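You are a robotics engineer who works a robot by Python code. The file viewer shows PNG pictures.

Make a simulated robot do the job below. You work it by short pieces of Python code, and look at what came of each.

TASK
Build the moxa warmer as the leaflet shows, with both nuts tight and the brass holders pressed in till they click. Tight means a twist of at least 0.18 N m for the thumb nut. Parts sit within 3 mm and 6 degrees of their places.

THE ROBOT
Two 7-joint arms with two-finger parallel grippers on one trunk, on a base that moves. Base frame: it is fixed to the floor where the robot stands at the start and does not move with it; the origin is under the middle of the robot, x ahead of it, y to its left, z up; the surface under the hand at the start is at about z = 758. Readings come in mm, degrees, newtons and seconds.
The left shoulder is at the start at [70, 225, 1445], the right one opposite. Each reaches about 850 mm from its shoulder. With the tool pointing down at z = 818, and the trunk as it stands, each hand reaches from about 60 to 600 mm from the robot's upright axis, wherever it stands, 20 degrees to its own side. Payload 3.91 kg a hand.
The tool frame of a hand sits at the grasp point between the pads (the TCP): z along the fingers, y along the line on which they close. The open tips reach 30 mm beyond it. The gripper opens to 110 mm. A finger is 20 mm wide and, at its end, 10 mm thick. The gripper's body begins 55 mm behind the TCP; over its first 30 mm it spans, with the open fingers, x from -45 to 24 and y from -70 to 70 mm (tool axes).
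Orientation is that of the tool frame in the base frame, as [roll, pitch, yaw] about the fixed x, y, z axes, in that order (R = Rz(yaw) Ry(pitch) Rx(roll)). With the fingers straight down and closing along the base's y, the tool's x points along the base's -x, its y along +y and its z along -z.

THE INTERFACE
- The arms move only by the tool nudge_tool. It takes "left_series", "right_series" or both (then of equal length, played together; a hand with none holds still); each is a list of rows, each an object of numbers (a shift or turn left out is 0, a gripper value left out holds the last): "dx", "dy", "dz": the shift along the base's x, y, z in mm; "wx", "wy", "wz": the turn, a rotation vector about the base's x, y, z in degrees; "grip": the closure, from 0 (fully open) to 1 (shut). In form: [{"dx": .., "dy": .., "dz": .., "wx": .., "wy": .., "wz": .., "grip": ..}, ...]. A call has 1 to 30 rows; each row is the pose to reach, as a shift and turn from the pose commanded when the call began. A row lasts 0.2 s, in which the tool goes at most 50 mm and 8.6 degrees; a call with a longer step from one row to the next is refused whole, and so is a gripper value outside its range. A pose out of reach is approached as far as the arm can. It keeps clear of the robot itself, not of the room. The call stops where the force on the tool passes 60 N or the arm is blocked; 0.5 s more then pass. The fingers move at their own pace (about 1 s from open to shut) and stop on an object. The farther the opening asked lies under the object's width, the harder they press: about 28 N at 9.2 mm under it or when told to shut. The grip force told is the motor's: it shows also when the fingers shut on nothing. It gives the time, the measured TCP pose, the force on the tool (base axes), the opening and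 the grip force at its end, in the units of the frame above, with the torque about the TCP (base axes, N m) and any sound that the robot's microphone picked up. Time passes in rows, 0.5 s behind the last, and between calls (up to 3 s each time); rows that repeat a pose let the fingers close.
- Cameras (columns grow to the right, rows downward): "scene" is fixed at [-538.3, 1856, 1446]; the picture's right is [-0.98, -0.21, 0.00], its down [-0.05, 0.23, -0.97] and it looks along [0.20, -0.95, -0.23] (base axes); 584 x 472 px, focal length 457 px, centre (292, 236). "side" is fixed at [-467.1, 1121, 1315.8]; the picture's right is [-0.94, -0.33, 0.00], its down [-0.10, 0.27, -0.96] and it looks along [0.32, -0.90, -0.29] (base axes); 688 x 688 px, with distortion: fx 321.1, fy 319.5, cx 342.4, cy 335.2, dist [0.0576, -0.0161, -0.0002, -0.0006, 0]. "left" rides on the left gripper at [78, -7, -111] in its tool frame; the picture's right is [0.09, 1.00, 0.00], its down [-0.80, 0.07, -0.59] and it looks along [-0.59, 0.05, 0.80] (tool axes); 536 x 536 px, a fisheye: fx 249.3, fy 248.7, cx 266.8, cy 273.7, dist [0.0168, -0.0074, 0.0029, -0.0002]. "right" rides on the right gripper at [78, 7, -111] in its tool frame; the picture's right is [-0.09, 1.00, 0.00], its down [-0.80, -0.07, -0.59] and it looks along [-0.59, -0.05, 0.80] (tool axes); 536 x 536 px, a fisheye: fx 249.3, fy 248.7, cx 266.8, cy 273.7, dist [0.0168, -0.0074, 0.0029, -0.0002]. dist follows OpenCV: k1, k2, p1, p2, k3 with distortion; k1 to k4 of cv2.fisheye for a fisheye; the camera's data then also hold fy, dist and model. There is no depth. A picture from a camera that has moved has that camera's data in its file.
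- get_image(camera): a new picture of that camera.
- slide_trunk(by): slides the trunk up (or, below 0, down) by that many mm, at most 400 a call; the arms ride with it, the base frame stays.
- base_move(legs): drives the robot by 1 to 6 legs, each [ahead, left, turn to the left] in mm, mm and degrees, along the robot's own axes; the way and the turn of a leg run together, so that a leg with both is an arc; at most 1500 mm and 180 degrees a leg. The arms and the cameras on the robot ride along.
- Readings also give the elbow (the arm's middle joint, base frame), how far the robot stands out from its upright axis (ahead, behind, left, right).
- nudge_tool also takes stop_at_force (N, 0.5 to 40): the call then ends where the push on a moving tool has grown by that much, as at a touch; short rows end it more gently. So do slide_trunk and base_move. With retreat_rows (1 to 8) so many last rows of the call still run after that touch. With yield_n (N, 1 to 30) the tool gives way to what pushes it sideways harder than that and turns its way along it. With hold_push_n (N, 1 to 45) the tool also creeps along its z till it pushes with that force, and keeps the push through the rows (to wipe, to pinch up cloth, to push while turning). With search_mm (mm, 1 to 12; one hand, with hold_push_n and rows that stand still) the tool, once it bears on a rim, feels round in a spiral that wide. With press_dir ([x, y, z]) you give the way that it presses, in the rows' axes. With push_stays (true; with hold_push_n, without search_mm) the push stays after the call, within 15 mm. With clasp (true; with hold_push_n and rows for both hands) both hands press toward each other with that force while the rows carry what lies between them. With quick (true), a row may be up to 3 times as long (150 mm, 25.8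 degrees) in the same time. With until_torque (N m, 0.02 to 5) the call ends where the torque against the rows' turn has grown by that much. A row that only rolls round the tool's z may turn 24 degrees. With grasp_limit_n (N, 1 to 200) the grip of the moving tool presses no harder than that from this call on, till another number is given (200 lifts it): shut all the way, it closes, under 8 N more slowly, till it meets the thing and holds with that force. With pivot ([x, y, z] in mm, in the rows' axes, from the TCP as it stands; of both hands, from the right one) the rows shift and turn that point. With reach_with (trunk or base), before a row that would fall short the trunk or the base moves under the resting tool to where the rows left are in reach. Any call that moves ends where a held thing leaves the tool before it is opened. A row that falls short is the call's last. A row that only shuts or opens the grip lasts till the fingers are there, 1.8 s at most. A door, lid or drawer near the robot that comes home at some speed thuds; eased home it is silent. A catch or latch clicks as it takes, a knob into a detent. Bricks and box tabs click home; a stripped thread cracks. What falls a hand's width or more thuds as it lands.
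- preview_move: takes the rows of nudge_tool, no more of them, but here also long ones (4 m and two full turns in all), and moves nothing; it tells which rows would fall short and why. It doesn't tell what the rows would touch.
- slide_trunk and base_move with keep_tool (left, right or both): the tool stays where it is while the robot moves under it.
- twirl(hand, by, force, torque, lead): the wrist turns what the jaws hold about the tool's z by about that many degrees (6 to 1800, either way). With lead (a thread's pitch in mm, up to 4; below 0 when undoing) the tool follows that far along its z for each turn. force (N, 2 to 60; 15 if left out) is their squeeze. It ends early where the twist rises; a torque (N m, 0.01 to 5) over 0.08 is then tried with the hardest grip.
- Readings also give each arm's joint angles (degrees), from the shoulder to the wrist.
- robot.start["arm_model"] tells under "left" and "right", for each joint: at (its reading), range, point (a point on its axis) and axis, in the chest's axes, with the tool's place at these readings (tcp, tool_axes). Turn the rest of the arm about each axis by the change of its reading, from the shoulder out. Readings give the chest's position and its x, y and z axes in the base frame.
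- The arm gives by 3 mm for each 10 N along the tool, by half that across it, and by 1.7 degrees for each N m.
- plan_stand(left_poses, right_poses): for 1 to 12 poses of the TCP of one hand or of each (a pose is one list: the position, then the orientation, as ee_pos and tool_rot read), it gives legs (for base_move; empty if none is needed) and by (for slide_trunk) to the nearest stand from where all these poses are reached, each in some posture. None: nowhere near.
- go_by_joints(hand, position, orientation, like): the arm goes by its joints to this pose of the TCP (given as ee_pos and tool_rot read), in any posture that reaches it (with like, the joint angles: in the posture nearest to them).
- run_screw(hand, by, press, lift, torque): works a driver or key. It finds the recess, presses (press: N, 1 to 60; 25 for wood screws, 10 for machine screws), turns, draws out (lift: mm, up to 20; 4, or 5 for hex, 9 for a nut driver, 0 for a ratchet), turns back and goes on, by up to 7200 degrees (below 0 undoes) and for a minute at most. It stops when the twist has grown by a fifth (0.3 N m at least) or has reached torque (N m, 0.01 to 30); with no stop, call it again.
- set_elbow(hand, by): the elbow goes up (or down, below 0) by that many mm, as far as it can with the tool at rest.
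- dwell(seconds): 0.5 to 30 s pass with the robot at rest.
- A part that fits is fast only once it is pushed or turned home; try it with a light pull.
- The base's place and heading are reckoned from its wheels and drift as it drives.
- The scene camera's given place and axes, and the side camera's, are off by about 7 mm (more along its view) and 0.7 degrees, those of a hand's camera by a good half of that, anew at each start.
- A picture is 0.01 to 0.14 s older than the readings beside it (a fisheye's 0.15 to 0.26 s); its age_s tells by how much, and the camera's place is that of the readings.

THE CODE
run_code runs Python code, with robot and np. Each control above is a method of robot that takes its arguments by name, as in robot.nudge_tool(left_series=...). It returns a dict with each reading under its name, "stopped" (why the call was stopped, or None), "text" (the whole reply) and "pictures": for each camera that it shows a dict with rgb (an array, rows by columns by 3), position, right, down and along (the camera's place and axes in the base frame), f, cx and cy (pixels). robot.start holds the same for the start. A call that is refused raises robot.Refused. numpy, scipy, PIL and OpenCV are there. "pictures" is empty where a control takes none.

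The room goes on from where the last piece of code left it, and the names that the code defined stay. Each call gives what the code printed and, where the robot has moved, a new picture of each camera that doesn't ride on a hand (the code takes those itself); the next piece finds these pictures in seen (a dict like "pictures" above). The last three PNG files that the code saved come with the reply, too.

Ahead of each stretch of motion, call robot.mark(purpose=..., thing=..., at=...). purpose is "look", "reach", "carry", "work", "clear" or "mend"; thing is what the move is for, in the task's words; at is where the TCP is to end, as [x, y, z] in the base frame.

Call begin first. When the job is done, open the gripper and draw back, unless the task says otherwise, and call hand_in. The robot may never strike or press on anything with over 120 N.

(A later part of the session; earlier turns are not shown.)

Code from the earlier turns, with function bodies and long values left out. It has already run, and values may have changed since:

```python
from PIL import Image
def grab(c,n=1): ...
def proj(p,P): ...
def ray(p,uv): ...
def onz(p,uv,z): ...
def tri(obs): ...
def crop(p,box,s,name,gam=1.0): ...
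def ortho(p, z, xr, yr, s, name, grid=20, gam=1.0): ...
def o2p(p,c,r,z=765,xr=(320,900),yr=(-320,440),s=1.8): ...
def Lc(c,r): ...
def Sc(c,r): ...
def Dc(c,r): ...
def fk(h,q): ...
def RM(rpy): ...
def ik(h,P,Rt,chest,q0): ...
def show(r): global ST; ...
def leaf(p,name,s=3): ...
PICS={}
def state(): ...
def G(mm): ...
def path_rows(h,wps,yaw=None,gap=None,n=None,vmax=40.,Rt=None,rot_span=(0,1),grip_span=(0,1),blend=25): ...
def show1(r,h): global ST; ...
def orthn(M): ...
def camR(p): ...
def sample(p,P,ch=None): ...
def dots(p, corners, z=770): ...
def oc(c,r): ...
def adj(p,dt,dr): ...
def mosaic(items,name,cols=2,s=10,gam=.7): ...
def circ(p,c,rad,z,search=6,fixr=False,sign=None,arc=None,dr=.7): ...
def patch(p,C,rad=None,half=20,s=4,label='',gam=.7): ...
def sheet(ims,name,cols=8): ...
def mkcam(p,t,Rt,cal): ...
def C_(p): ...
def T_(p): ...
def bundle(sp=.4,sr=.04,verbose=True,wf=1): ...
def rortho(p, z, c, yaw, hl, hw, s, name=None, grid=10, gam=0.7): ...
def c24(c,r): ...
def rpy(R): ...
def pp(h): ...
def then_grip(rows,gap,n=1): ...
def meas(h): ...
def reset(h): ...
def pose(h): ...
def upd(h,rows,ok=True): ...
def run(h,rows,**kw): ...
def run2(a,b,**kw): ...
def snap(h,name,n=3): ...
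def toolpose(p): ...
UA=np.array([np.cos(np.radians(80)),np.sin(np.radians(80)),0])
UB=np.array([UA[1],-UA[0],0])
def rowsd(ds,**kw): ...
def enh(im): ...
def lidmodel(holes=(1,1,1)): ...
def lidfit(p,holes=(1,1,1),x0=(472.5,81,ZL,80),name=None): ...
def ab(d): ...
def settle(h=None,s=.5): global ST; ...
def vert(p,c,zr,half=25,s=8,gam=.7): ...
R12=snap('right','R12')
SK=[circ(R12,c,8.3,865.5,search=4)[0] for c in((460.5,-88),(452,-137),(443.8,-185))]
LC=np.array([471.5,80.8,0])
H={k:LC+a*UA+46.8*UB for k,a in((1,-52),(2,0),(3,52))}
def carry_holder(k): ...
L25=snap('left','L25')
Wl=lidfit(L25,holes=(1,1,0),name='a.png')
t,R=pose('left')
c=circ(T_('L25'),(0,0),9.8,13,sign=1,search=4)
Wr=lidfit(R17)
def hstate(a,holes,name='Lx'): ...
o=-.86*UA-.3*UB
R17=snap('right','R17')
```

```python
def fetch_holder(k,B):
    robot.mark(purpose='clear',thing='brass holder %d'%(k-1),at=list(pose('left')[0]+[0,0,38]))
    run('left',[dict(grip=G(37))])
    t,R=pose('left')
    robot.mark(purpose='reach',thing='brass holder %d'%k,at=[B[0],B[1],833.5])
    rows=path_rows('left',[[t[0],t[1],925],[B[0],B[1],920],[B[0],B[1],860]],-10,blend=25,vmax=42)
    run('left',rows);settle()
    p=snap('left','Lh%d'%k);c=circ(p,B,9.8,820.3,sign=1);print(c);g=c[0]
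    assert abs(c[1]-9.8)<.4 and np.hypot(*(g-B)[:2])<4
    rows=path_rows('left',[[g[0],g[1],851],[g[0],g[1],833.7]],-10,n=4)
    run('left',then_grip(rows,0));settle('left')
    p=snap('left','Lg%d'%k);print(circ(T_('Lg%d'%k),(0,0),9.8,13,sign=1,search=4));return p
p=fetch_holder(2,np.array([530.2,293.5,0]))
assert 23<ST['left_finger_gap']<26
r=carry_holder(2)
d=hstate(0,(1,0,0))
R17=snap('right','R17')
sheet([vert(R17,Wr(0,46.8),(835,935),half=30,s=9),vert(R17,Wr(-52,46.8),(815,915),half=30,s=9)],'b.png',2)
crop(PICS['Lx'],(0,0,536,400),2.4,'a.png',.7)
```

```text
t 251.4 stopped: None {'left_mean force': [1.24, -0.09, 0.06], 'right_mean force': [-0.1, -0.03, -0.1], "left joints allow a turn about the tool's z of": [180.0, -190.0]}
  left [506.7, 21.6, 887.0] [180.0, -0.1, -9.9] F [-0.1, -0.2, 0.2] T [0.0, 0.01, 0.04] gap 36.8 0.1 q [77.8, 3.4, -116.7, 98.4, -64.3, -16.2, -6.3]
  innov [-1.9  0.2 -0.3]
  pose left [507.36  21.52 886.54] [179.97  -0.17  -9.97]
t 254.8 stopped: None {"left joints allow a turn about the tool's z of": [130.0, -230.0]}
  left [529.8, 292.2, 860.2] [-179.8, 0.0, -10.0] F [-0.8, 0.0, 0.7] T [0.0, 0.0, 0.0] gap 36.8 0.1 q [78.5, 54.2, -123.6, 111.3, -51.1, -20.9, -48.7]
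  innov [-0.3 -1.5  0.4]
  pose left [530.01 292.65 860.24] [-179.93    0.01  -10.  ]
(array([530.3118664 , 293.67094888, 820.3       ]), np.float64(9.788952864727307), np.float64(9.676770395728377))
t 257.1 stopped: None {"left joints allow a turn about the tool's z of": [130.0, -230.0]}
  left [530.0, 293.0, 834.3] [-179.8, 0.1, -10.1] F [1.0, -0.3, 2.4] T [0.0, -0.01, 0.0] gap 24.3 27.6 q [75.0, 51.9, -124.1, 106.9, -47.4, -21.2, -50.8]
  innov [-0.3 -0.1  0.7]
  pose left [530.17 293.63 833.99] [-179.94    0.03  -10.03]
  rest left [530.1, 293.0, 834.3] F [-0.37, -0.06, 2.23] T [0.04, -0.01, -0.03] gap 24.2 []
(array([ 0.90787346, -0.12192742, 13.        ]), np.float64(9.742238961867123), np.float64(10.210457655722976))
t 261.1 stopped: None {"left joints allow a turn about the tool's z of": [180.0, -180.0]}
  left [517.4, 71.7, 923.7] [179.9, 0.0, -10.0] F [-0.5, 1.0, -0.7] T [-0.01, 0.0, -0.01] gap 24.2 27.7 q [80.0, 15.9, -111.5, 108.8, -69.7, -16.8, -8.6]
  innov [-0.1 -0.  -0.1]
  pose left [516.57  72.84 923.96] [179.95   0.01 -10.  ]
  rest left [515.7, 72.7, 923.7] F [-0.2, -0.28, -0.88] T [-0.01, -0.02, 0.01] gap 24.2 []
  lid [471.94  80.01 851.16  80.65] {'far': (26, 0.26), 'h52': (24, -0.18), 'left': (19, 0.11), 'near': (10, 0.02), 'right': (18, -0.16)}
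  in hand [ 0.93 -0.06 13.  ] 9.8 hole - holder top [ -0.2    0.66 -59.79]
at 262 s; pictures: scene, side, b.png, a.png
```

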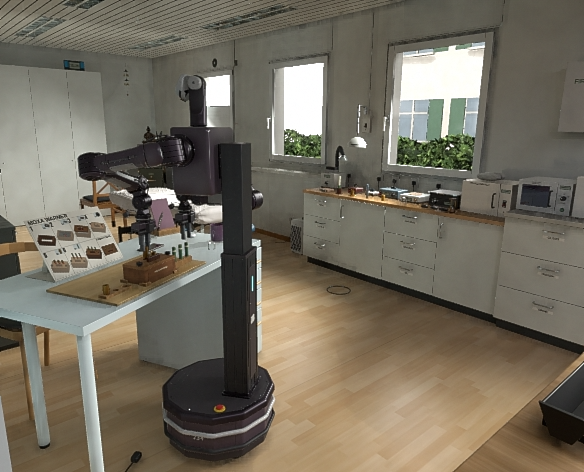

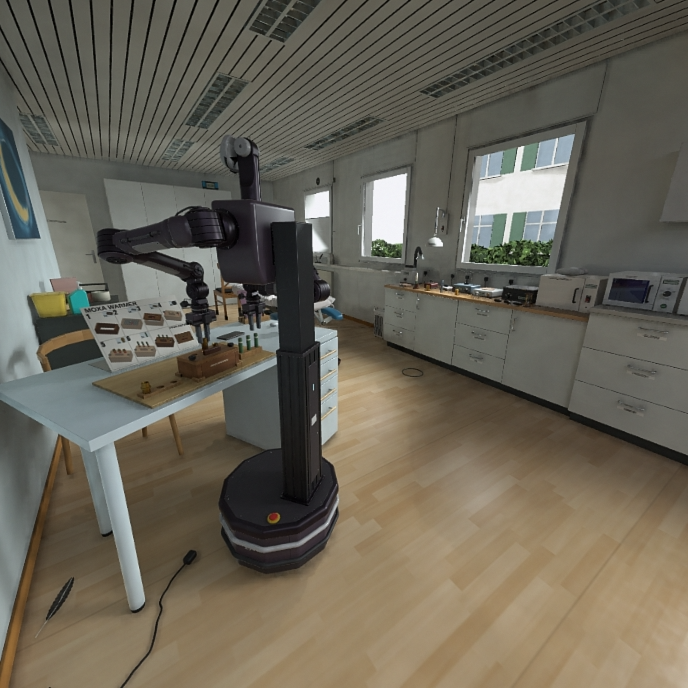

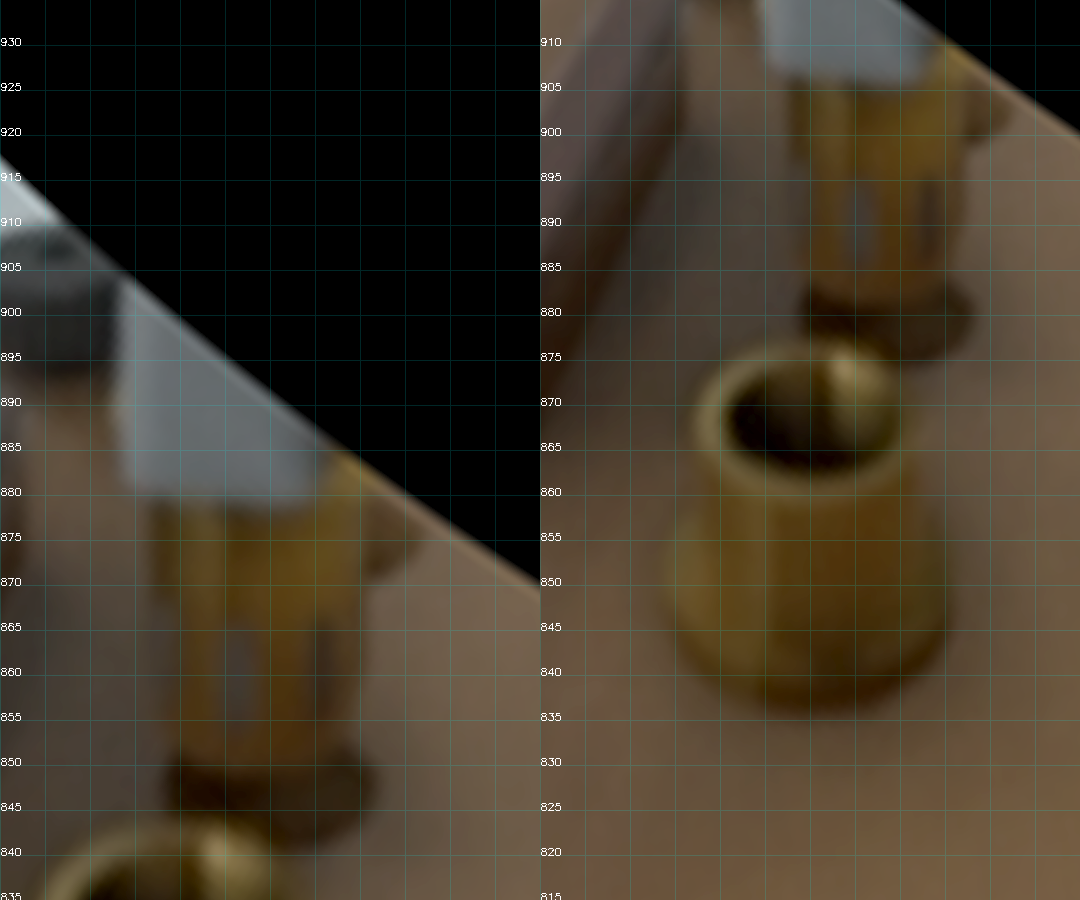

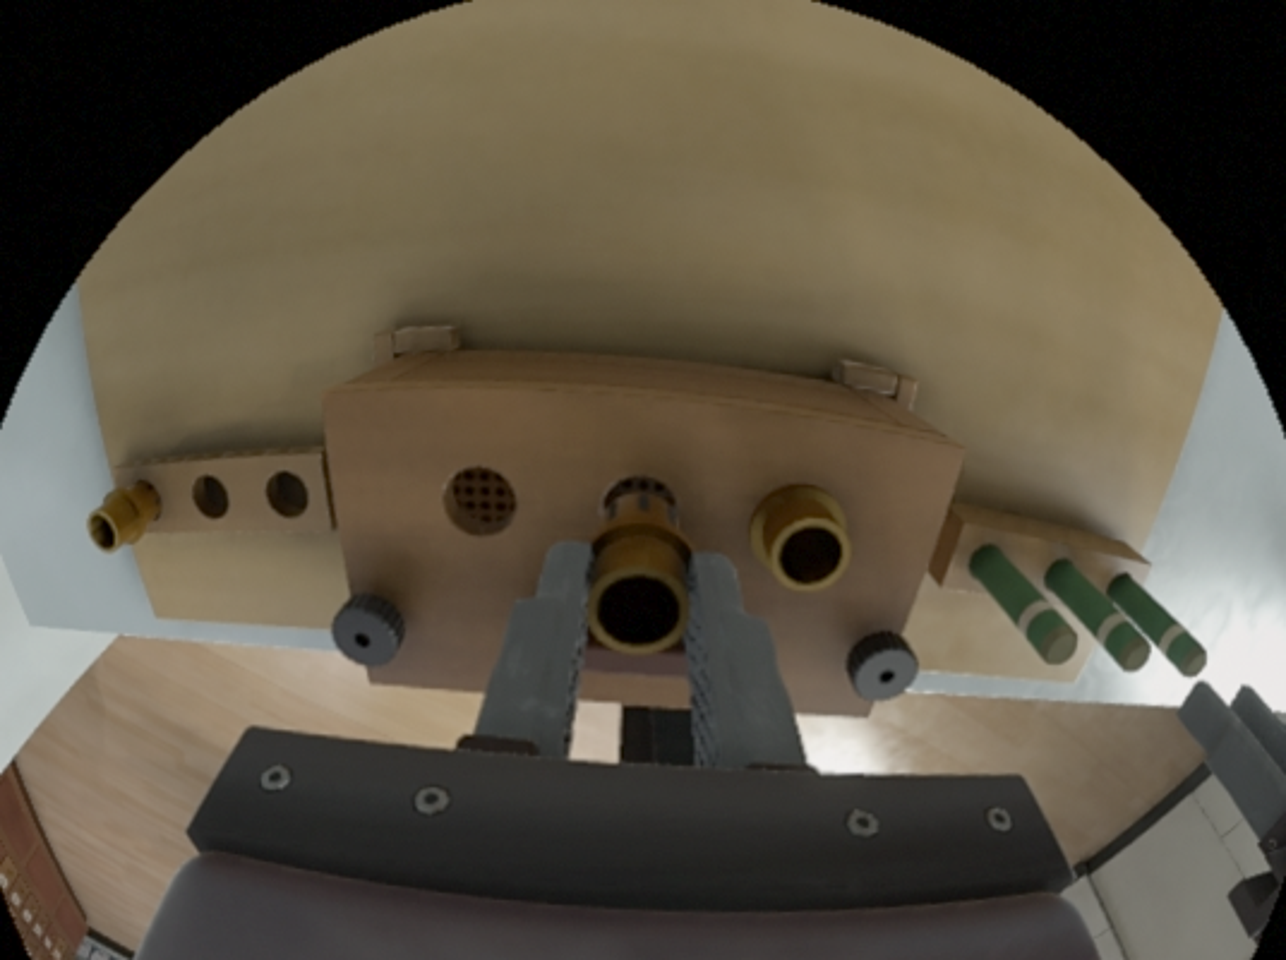

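```python
def press_holder(k,o,a,holes):
    t,R=pose('left')
    robot.mark(purpose='work',thing='brass holder %d'%k,at=list(t+o-[0,0,38]))
    r=run('left',rowsd([o-[0,0,z] for z in (2,5,8,12,17,22,27,31,34,36,38,40,42,44)]),stop_at_force=10)
    if 'snap' not in str(r.get('heard')): settle('left');hstate(a,holes);return False
    r=run('left',rowsd([[0,0,z] for z in (.8,1.6,2.4,3.2)]),stop_at_force=3);settle('left')
    d=hstate(a,holes);return r['stopped'] is not None
ok=press_holder(2,-.5*UA+.9*UB,0,(1,0,0));print(ok)
```

```text
t 264.9 stopped: stopped in row 14 (left hand): the force on the tool changed by as much as was asked; the commanded pose now lies on the row's line, as far along as the tool got {"left joints allow a turn about the tool's z of": [180.0, -190.0], 'heard': 'snap', 'stopped in row 14 (left hand)': "the force on the tool changed by as much as was asked; the commanded pose now lies on the row's line, as far along as the tool got"}
  left [518.0, 73.1, 886.2] [-180.0, -0.1, -10.0] F [0.8, -1.8, -0.4] T [0.05, -0.02, 0.0] gap 24.2 28.3 q [76.1, 14.7, -114.4, 103.6, -65.5, -19.6, -12.8]
  pose left [518.05  73.21 886.75] [179.95  -0.09  -9.99]
t 266.1 stopped: stopped in row 3 (left hand): the force on the tool changed by as much as was asked; the commanded pose now lies on the row's line, as far along as the tool got {"left joints allow a turn about the tool's z of": [180.0, -190.0], 'stopped in row 3 (left hand)': "the force on the tool changed by as much as was asked; the commanded pose now lies on the row's line, as far along as the tool got"}
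  left [518.0, 73.1, 886.2] [179.9, -0.1, -10.0] F [0.7, -2.1, -0.9] T [0.07, -0.02, 0.0] gap 24.2 28.0 q [76.1, 14.8, -114.4, 103.6, -65.5, -19.7, -12.8]
  pose left [518.09  73.25 886.76] [179.9   -0.09  -9.99]
  rest left [518.0, 73.1, 886.2] F [0.77, -1.88, -1.79] T [0.05, -0.07, -0.01] gap 24.2 []
  lid [474.43  80.86 851.35  79.71] {'far': (32, 0.02), 'h52': (9, 0.09), 'left': (10, -0.01), 'right': (12, 0.02)}
  in hand [ 0.93  0.01 13.  ] 9.79 hole - holder top [ -0.29   1.53 -22.41]
True
at 267 s; pictures: scene, side
```

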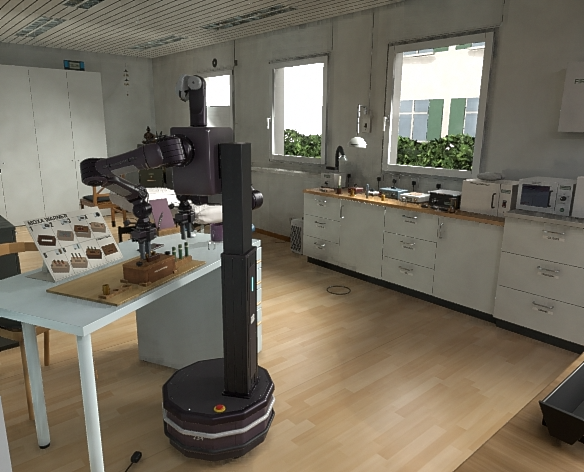

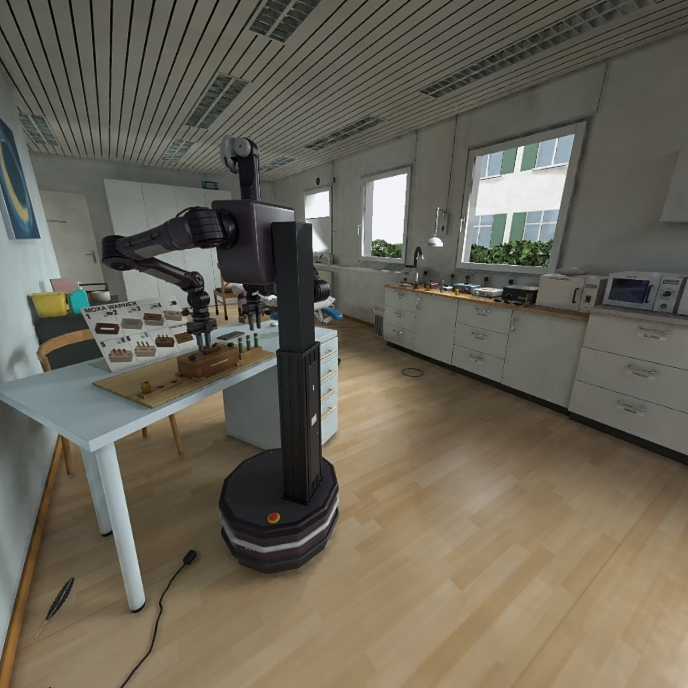

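```python
p=fetch_holder(3,np.array([539.0,343.0,0]))
assert 23<ST['left_finger_gap']<26
r=carry_holder(3)
d=hstate(52,(0,0,0))
R17=snap('right','R17');p=C_('Lx');Wl=lidfit(p,holes=(0,0,0),name='a.png')
for a in(-52,0):
    c=circ(p,Wl(a,46.8),9.8,Wl(0,0)[2]+21,sign=1);print(a,ab(c[0]-Wl(a,46.8)),c[1])
sheet([vert(R17,Wr(52,46.8),(825,915),half=30,s=9),vert(p,Wl(52,46.8),(825,915),half=30,s=9)],'b.png',2)
```

```text
t 267.3 stopped: None {'left_mean force': [0.44, -0.95, -0.83], 'right_mean force': [0.34, 0.15, -0.23], "left joints allow a turn about the tool's z of": [180.0, -190.0]}
  left [517.2, 72.7, 887.5] [-180.0, 0.0, -10.0] F [0.5, -0.9, 0.3] T [-0.01, 0.0, 0.01] gap 37.1 0.0 q [76.2, 14.8, -114.3, 103.7, -65.6, -19.6, -12.8]
  innov [-1.5  0.1  0.2]
  pose left [517.28  73.29 886.83] [179.93  -0.06  -9.99]
t 270.9 stopped: None {"left joints allow a turn about the tool's z of": [120.0, -240.0]}
  left [538.8, 342.2, 858.2] [179.9, 0.0, -10.0] F [-0.3, 0.5, -0.2] T [0.04, 0.02, -0.03] gap 37.1 0.0 q [77.8, 61.9, -121.8, 108.5, -50.2, -18.0, -58.7]
  innov [ 0.4 -0.2 -0.7]
  pose left [539.22 342.9  859.59] [179.94  -0.04 -10.  ]
(array([538.47642277, 343.54350917, 820.3       ]), np.float64(9.732496873449195), np.float64(10.424678938109528))
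t 273.2 stopped: None {"left joints allow a turn about the tool's z of": [120.0, -240.0]}
  left [538.6, 342.5, 834.7] [179.8, 0.0, -10.0] F [-0.7, 0.3, 2.7] T [0.0, 0.01, 0.03] gap 24.1 27.6 q [74.3, 59.5, -122.3, 104.6, -46.4, -18.1, -60.2]
  innov [ 0.4 -0.1  1.3]
  pose left [538.63 343.49 834.25] [179.92   0.01 -10.02]
  rest left [538.6, 342.5, 834.7] F [-0.01, 0.44, 2.69] T [0.0, -0.01, 0.02] gap 24.1 []
(array([ 1.09601099, -0.05829919, 13.        ]), np.float64(9.658171132274378), np.float64(10.28834700545431))
t 277.3 stopped: None {"left joints allow a turn about the tool's z of": [170.0, -190.0]}
  left [524.9, 123.2, 922.4] [179.9, 0.0, -10.0] F [0.4, 0.5, 0.3] T [-0.02, -0.01, -0.03] gap 24.1 27.7 q [79.5, 26.4, -111.3, 112.9, -69.1, -18.6, -15.6]
  innov [ 0.3 -0.1 -1.8]
  pose left [525.82 124.   923.05] [179.93  -0.01 -10.  ]
  rest left [524.8, 123.2, 922.4] F [0.22, -0.23, -0.68] T [0.02, 0.0, -0.02] gap 24.1 []
  lid [474.35  81.05 851.36  79.68] {'far': (32, 0.01), 'left': (16, -0.02), 'right': (3, 0.07)}
  in hand [ 1.1  -0.04 13.  ] 9.7 hole - holder top [  0.48   2.76 -58.69]
  lid [474.35  81.05 851.36  79.68] {'far': (32, 0.01), 'left': (16, -0.02), 'right': (3, 0.07)}
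-52 [ 0.99 -1.83 21.  ] 9.745783110644235
0 [ 0.56 -1.89 21.  ] 9.8413493962807
at 278 s; pictures: scene, side, a.png, b.png
```

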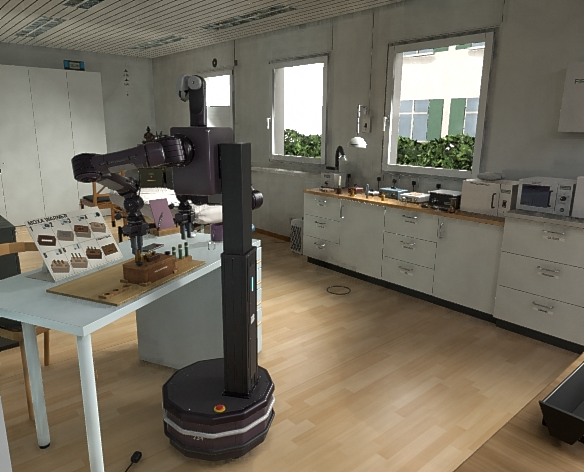

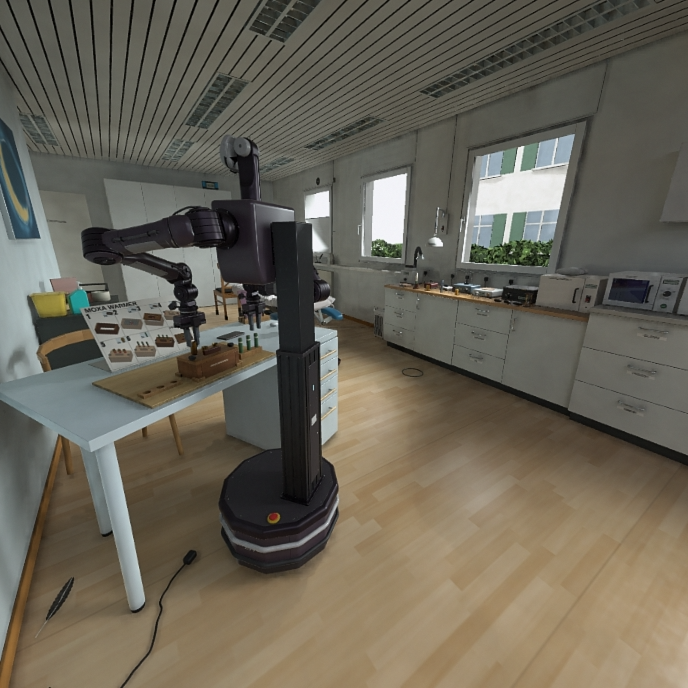

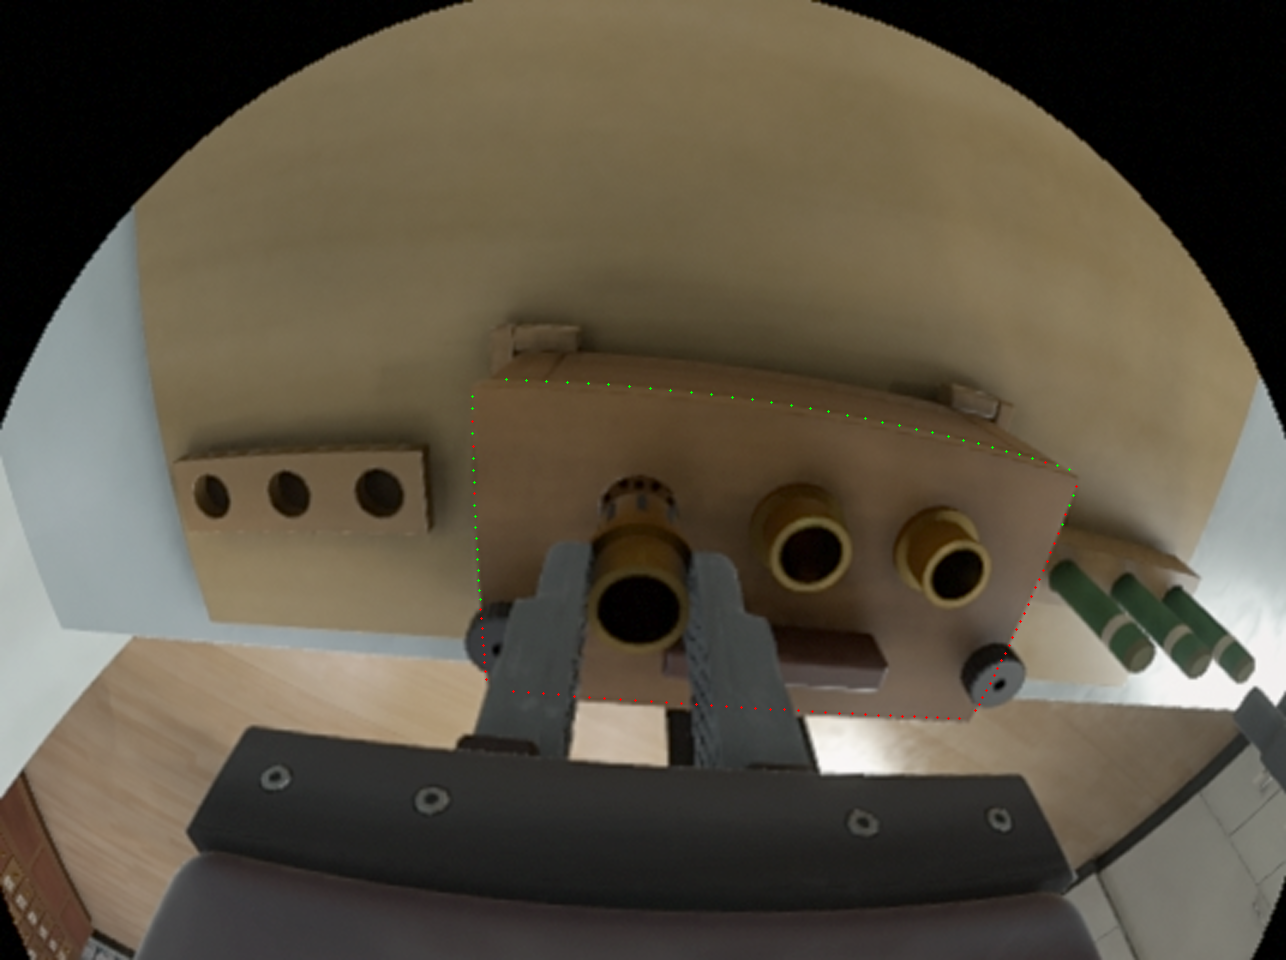

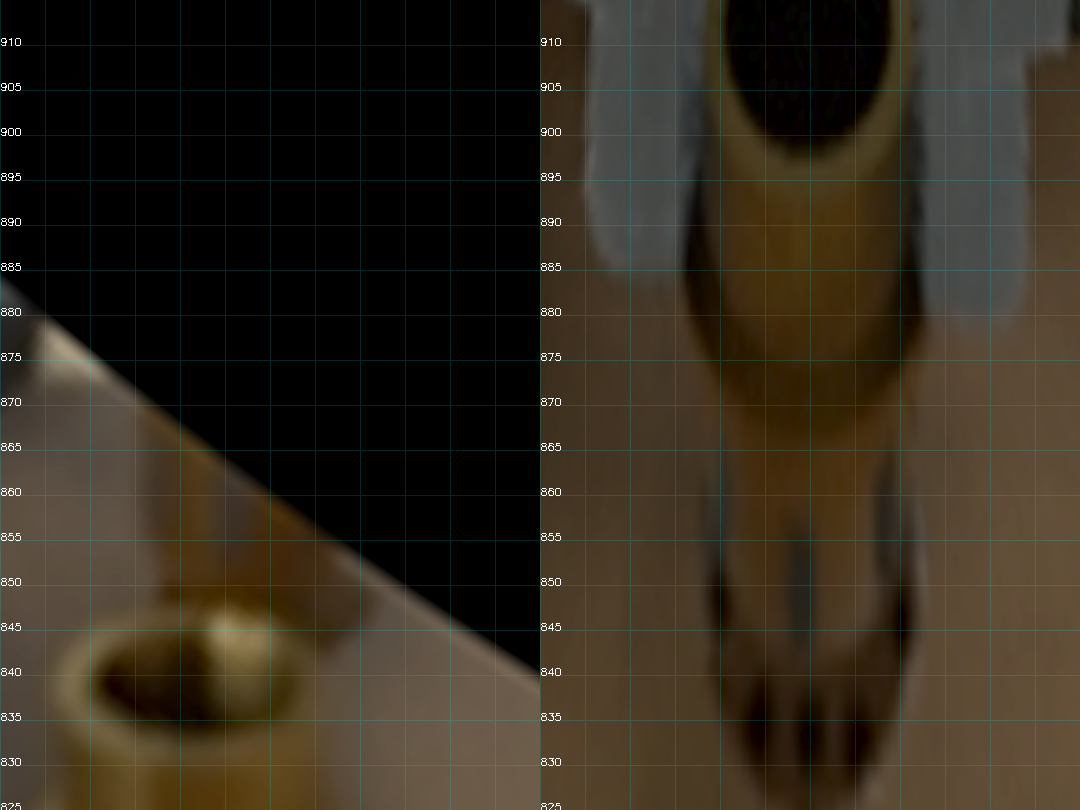

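```python
ok=press_holder(3,-.5*UA+1.3*UB,52,(0,0,0));print(ok)
R18=snap('right','R18',5)
for s_ in SK:
    c=circ(R18,s_,8.3,865.5,search=5);print(c, tri([(p,proj(p,circ(p,s_,8.3,865.5,search=5)[0])) for p in(R12,R18)]))
sheet([rortho(R18,865.5,SK[2],80,25,25,12,grid=5),rortho(R18,791,SK[2],80,25,25,12,grid=5)],'a.png',2)
```

```text
t 281.0 stopped: stopped in row 13 (left hand): the force on the tool changed by as much as was asked; the commanded pose now lies on the row's line, as far along as the tool got {"left joints allow a turn about the tool's z of": [170.0, -200.0], 'heard': 'snap', 'stopped in row 13 (left hand)': "the force on the tool changed by as much as was asked; the commanded pose now lies on the row's line, as far along as the tool got"}
  left [527.4, 123.2, 887.4] [179.9, 0.0, -10.0] F [0.4, 0.3, -0.3] T [-0.01, -0.03, -0.02] gap 24.1 27.7 q [75.6, 25.2, -113.6, 107.7, -64.9, -21.3, -20.0]
  pose left [527.24 123.86 887.26] [179.95  -0.03 -10.03]
t 282.1 stopped: stopped in row 3 (left hand): the force on the tool changed by as much as was asked; the commanded pose now lies on the row's line, as far along as the tool got {"left joints allow a turn about the tool's z of": [170.0, -200.0], 'stopped in row 3 (left hand)': "the force on the tool changed by as much as was asked; the commanded pose now lies on the row's line, as far along as the tool got"}
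  left [527.4, 123.2, 887.4] [179.9, 0.0, -10.0] F [0.3, 0.8, -1.8] T [-0.01, -0.07, -0.02] gap 24.1 28.0 q [75.6, 25.2, -113.6, 107.7, -64.9, -21.3, -19.9]
  pose left [527.23 123.86 887.27] [179.95  -0.02 -10.03]
  rest left [527.4, 123.2, 887.4] F [1.48, 1.02, -1.42] T [0.04, -0.02, -0.02] gap 24.1 []
  lid [473.38  82.38 846.95  79.71] {'far': (32, -0.01), 'left': (19, -0.02), 'near': (8, -0.01)}
  in hand [ 1.07 -0.08 13.  ] 9.68 hole - holder top [  1.5    0.17 -27.32]
True
(array([461.46326922, -88.9999366 , 865.5       ]), np.float64(7.457378040907706), np.float64(4.464843500941168)) (array([462.2, -90.3, 867.2]), [[0.0, 0.3], [-0.0, -0.2]])
(array([ 458.40065885, -144.89843939,  865.5       ]), np.float64(8.30686643719623), np.float64(5.795801607105957)) (array([ 454.7, -143. ,  862.7]), [[0.1, -3.5], [0.5, 3.5]])
(array([ 450.58026438, -190.23408372,  865.5       ]), np.float64(8.41367990965726), np.float64(5.778986708513138)) (array([ 448.2, -189.9,  866.2]), [[0.2, -3.0], [0.4, 3.5]])
at 283 s; pictures: scene, side, a.png
```

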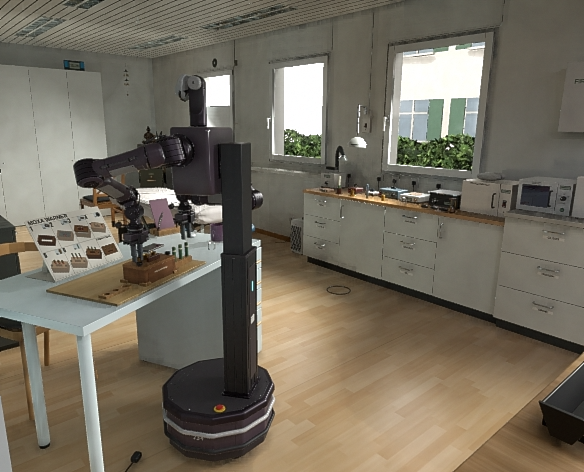

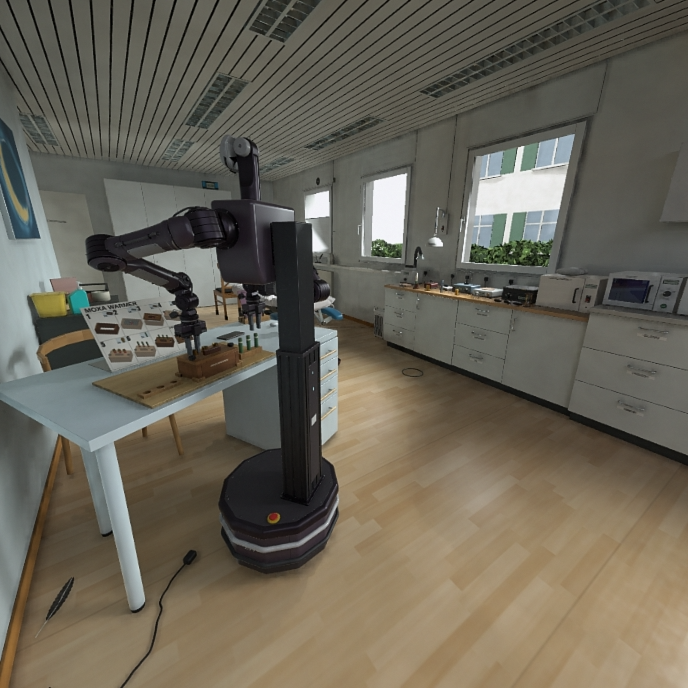

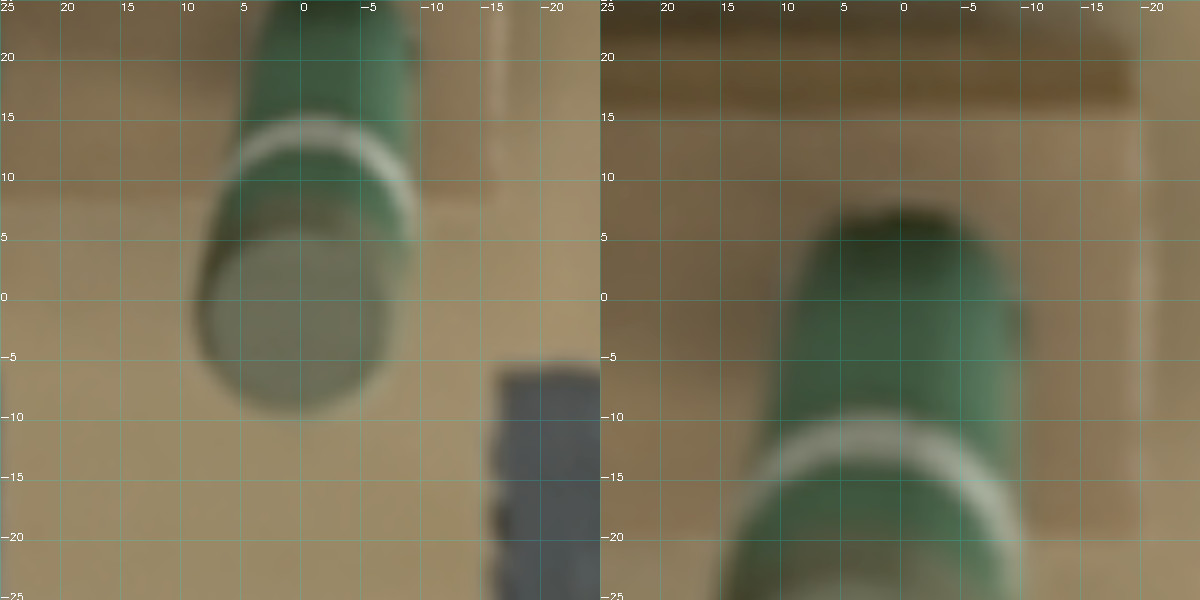

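```python
robot.mark(purpose='clear',thing='brass holder 3',at=[510,335,950])
run('left',[dict(grip=G(37))])
t,R=pose('left')
a=path_rows('left',[[t[0],t[1],930],[510,335,950]],-10,blend=25,vmax=40)
g=SK[2]+.4*UA-1.7*UB
b=path_rows('right',[[g[0],g[1],898],[g[0],g[1],872]],-12,32,n=len(a))
robot.mark(purpose='reach',thing='moxa stick 1',at=[g[0],g[1],872])
r=run2(a+[a[-1]],then_grip(b,0));settle('right')
R19=snap('right','R19');L30=snap('left','L30')
print(circ(T_('R19'),(0,0),7.6,6.5,search=2.5))
mosaic([(L30,(0,0),(536,400)),(R19,(0,0),(536,400))],'c.png',cols=1,s=2)
t,R=pose('right')
for yaw in(-12,-40):
    rows=path_rows('right',[[t[0],t[1],995],H[3]+[0,0,995],H[3]+[0,0,984]],yaw,blend=25,vmax=34)
    print(len(rows),robot.preview_move(right_series=rows)['text'])
```

```text
t 283.6 stopped: None {'left_mean force': [0.95, 0.51, -0.96], 'right_mean force': [0.03, 0.02, -0.11], "left joints allow a turn about the tool's z of": [170.0, -200.0]}
  left [525.8, 122.9, 886.9] [179.9, 0.0, -10.0] F [-1.2, -0.3, 0.1] T [-0.01, -0.02, 0.0] gap 37.1 0.0 q [75.6, 25.1, -113.6, 107.7, -65.0, -21.3, -19.8]
  innov [-1.2 -1.  -1.1]
  pose left [526.59 123.35 886.7 ] [179.92  -0.   -10.04]
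t 286.9 stopped: None {"left joints allow a turn about the tool's z of": [120.0, -220.0], "right joints allow a turn about the tool's z of": [360.0, -20.0]}
  left [510.7, 332.7, 950.3] [179.9, 0.0, -10.0] F [0.0, -0.3, -1.0] T [-0.01, 0.07, 0.0] gap 37.1 0.1 q [87.4, 72.5, -117.0, 126.1, -65.8, -17.5, -50.4]
  innov [ 0.5 -1.3  0.2]
  pose left [510.27 334.26 950.11] [179.94  -0.02 -10.02]
t 286.9 stopped: None {"left joints allow a turn about the tool's z of": [120.0, -220.0], "right joints allow a turn about the tool's z of": [360.0, -20.0]}
  right [444.6, -186.9, 872.5] [-179.9, 0.3, -12.2] F [-0.4, 0.1, 0.6] T [0.0, 0.02, 0.0] gap 17.0 28.0 q [-39.8, -6.9, 9.6, 127.2, -20.2, -86.9, -158.8]
  innov [-0.3  0.8  1.1]
  pose right [ 444.45 -187.9   872.52] [-179.96    0.11  -12.12]
  rest right [444.6, -186.9, 872.5] F [0.31, -0.21, -0.02] T [0.02, 0.01, -0.01] gap 17.0 []
(array([-0.27427841,  0.02437106,  6.5       ]), np.float64(7.9055976858231425), np.float64(5.855411128889617))
18 right hand would fall short: row 6, 12, 13, 14, 15, 16 (row 6: the arm would meet the robot's body; short by 13.0 mm and 0.0 degrees; another posture of the arm reaches the last pose; with reach_with the robot looks for a place from which the rows are in reach)
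18 right hand would fall short: row 6, 12, 13, 14, 15, 16 (row 6: the arm would meet the robot's body; short by 13.0 mm and 1.0 degrees; another posture of the arm reaches the last pose; with reach_with the robot looks for a place from which the rows are in reach)
at 287 s; pictures: scene, side, c.png
```

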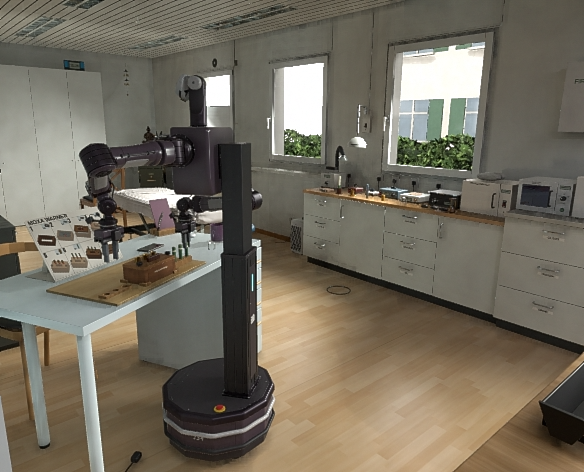

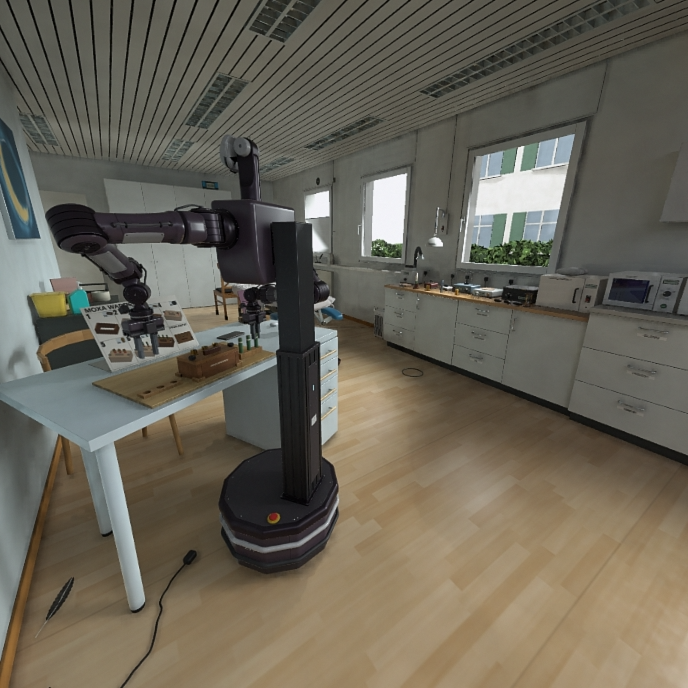

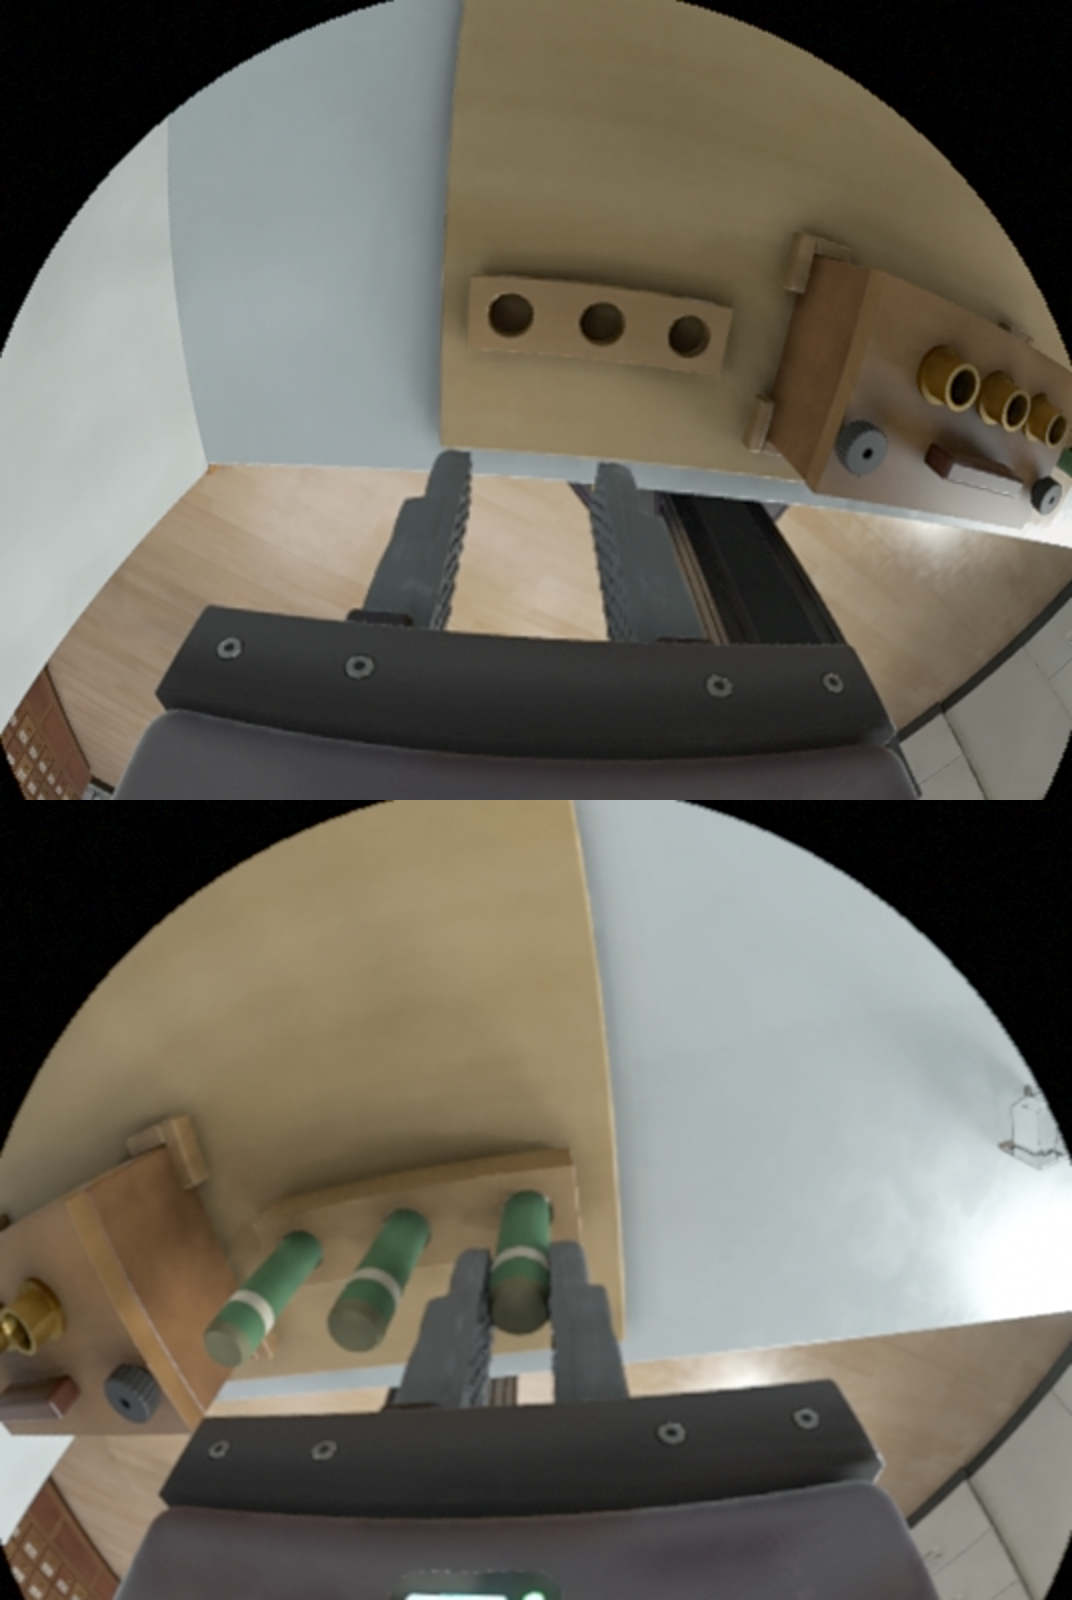

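```python
robot.mark(purpose='carry',thing='moxa stick 1',at=list(H[3]+[0,0,930]))
r=robot.slide_trunk(by=95);show(r);print(r['trunk travel left (down, up)']);reset('left');reset('right')
t,R=pp('right')
rows=path_rows('right',[[490,-165,990],H[1]+[0,-40,992],H[3]+[0,0,992],H[3]+[0,0,983]],-12,blend=25,vmax=34)
pv=robot.preview_move(right_series=rows)['text'];print(pv)
if pv.startswith('every') and ST['right_finger_gap']>15:
    r=run('right',rows);settle('right')
R20=snap('right','R20');L31=snap('left','L31')
mosaic([(L31,(0,0),(536,400)),(R20,(0,0),(536,400))],'c.png',cols=1,s=2)
```

```text
stopped None
time 289.1
left [511.1, 333.5, 1046.5] [179.8, 0.0, -10.0] F [0.7, -0.7, -1.2] T [0.02, 0.03, 0.02] gap 37.1 0.1 q [88.6, 72.2, -118.5, 125.8, -65.1, -17.3, -50.5]
right [444.9, -187.8, 966.9] [-179.9, 0.3, -12.2] F [0.3, -0.5, 0.1] T [-0.02, 0.03, 0.03] gap 17.0 28.5 q [-39.5, -7.0, 9.9, 126.9, -21.3, -86.7, -158.1]
[-934.0, 6.0]
  pose right [ 444.45 -187.91  966.86] [-179.9     0.23  -12.19]
every row is in reach
t 292.2 stopped: None {"right joints allow a turn about the tool's z of": [100.0, -60.0]}
  right [525.2, 123.6, 983.1] [-179.9, 0.1, -12.0] F [0.5, 1.0, -0.5] T [0.01, -0.03, -0.01] gap 17.0 28.5 q [0.3, -3.6, -44.2, 95.7, -15.6, -98.5, -107.8]
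  innov [-1.3 -1.2  0.5]
  pose right [525.81 123.14 983.3 ] [-179.94    0.04  -11.98]
  rest right [526.5, 124.0, 982.8] F [0.26, 0.25, -0.25] T [0.01, 0.01, 0.0] gap 17.0 []
at 293 s; pictures: scene, side, c.png
```

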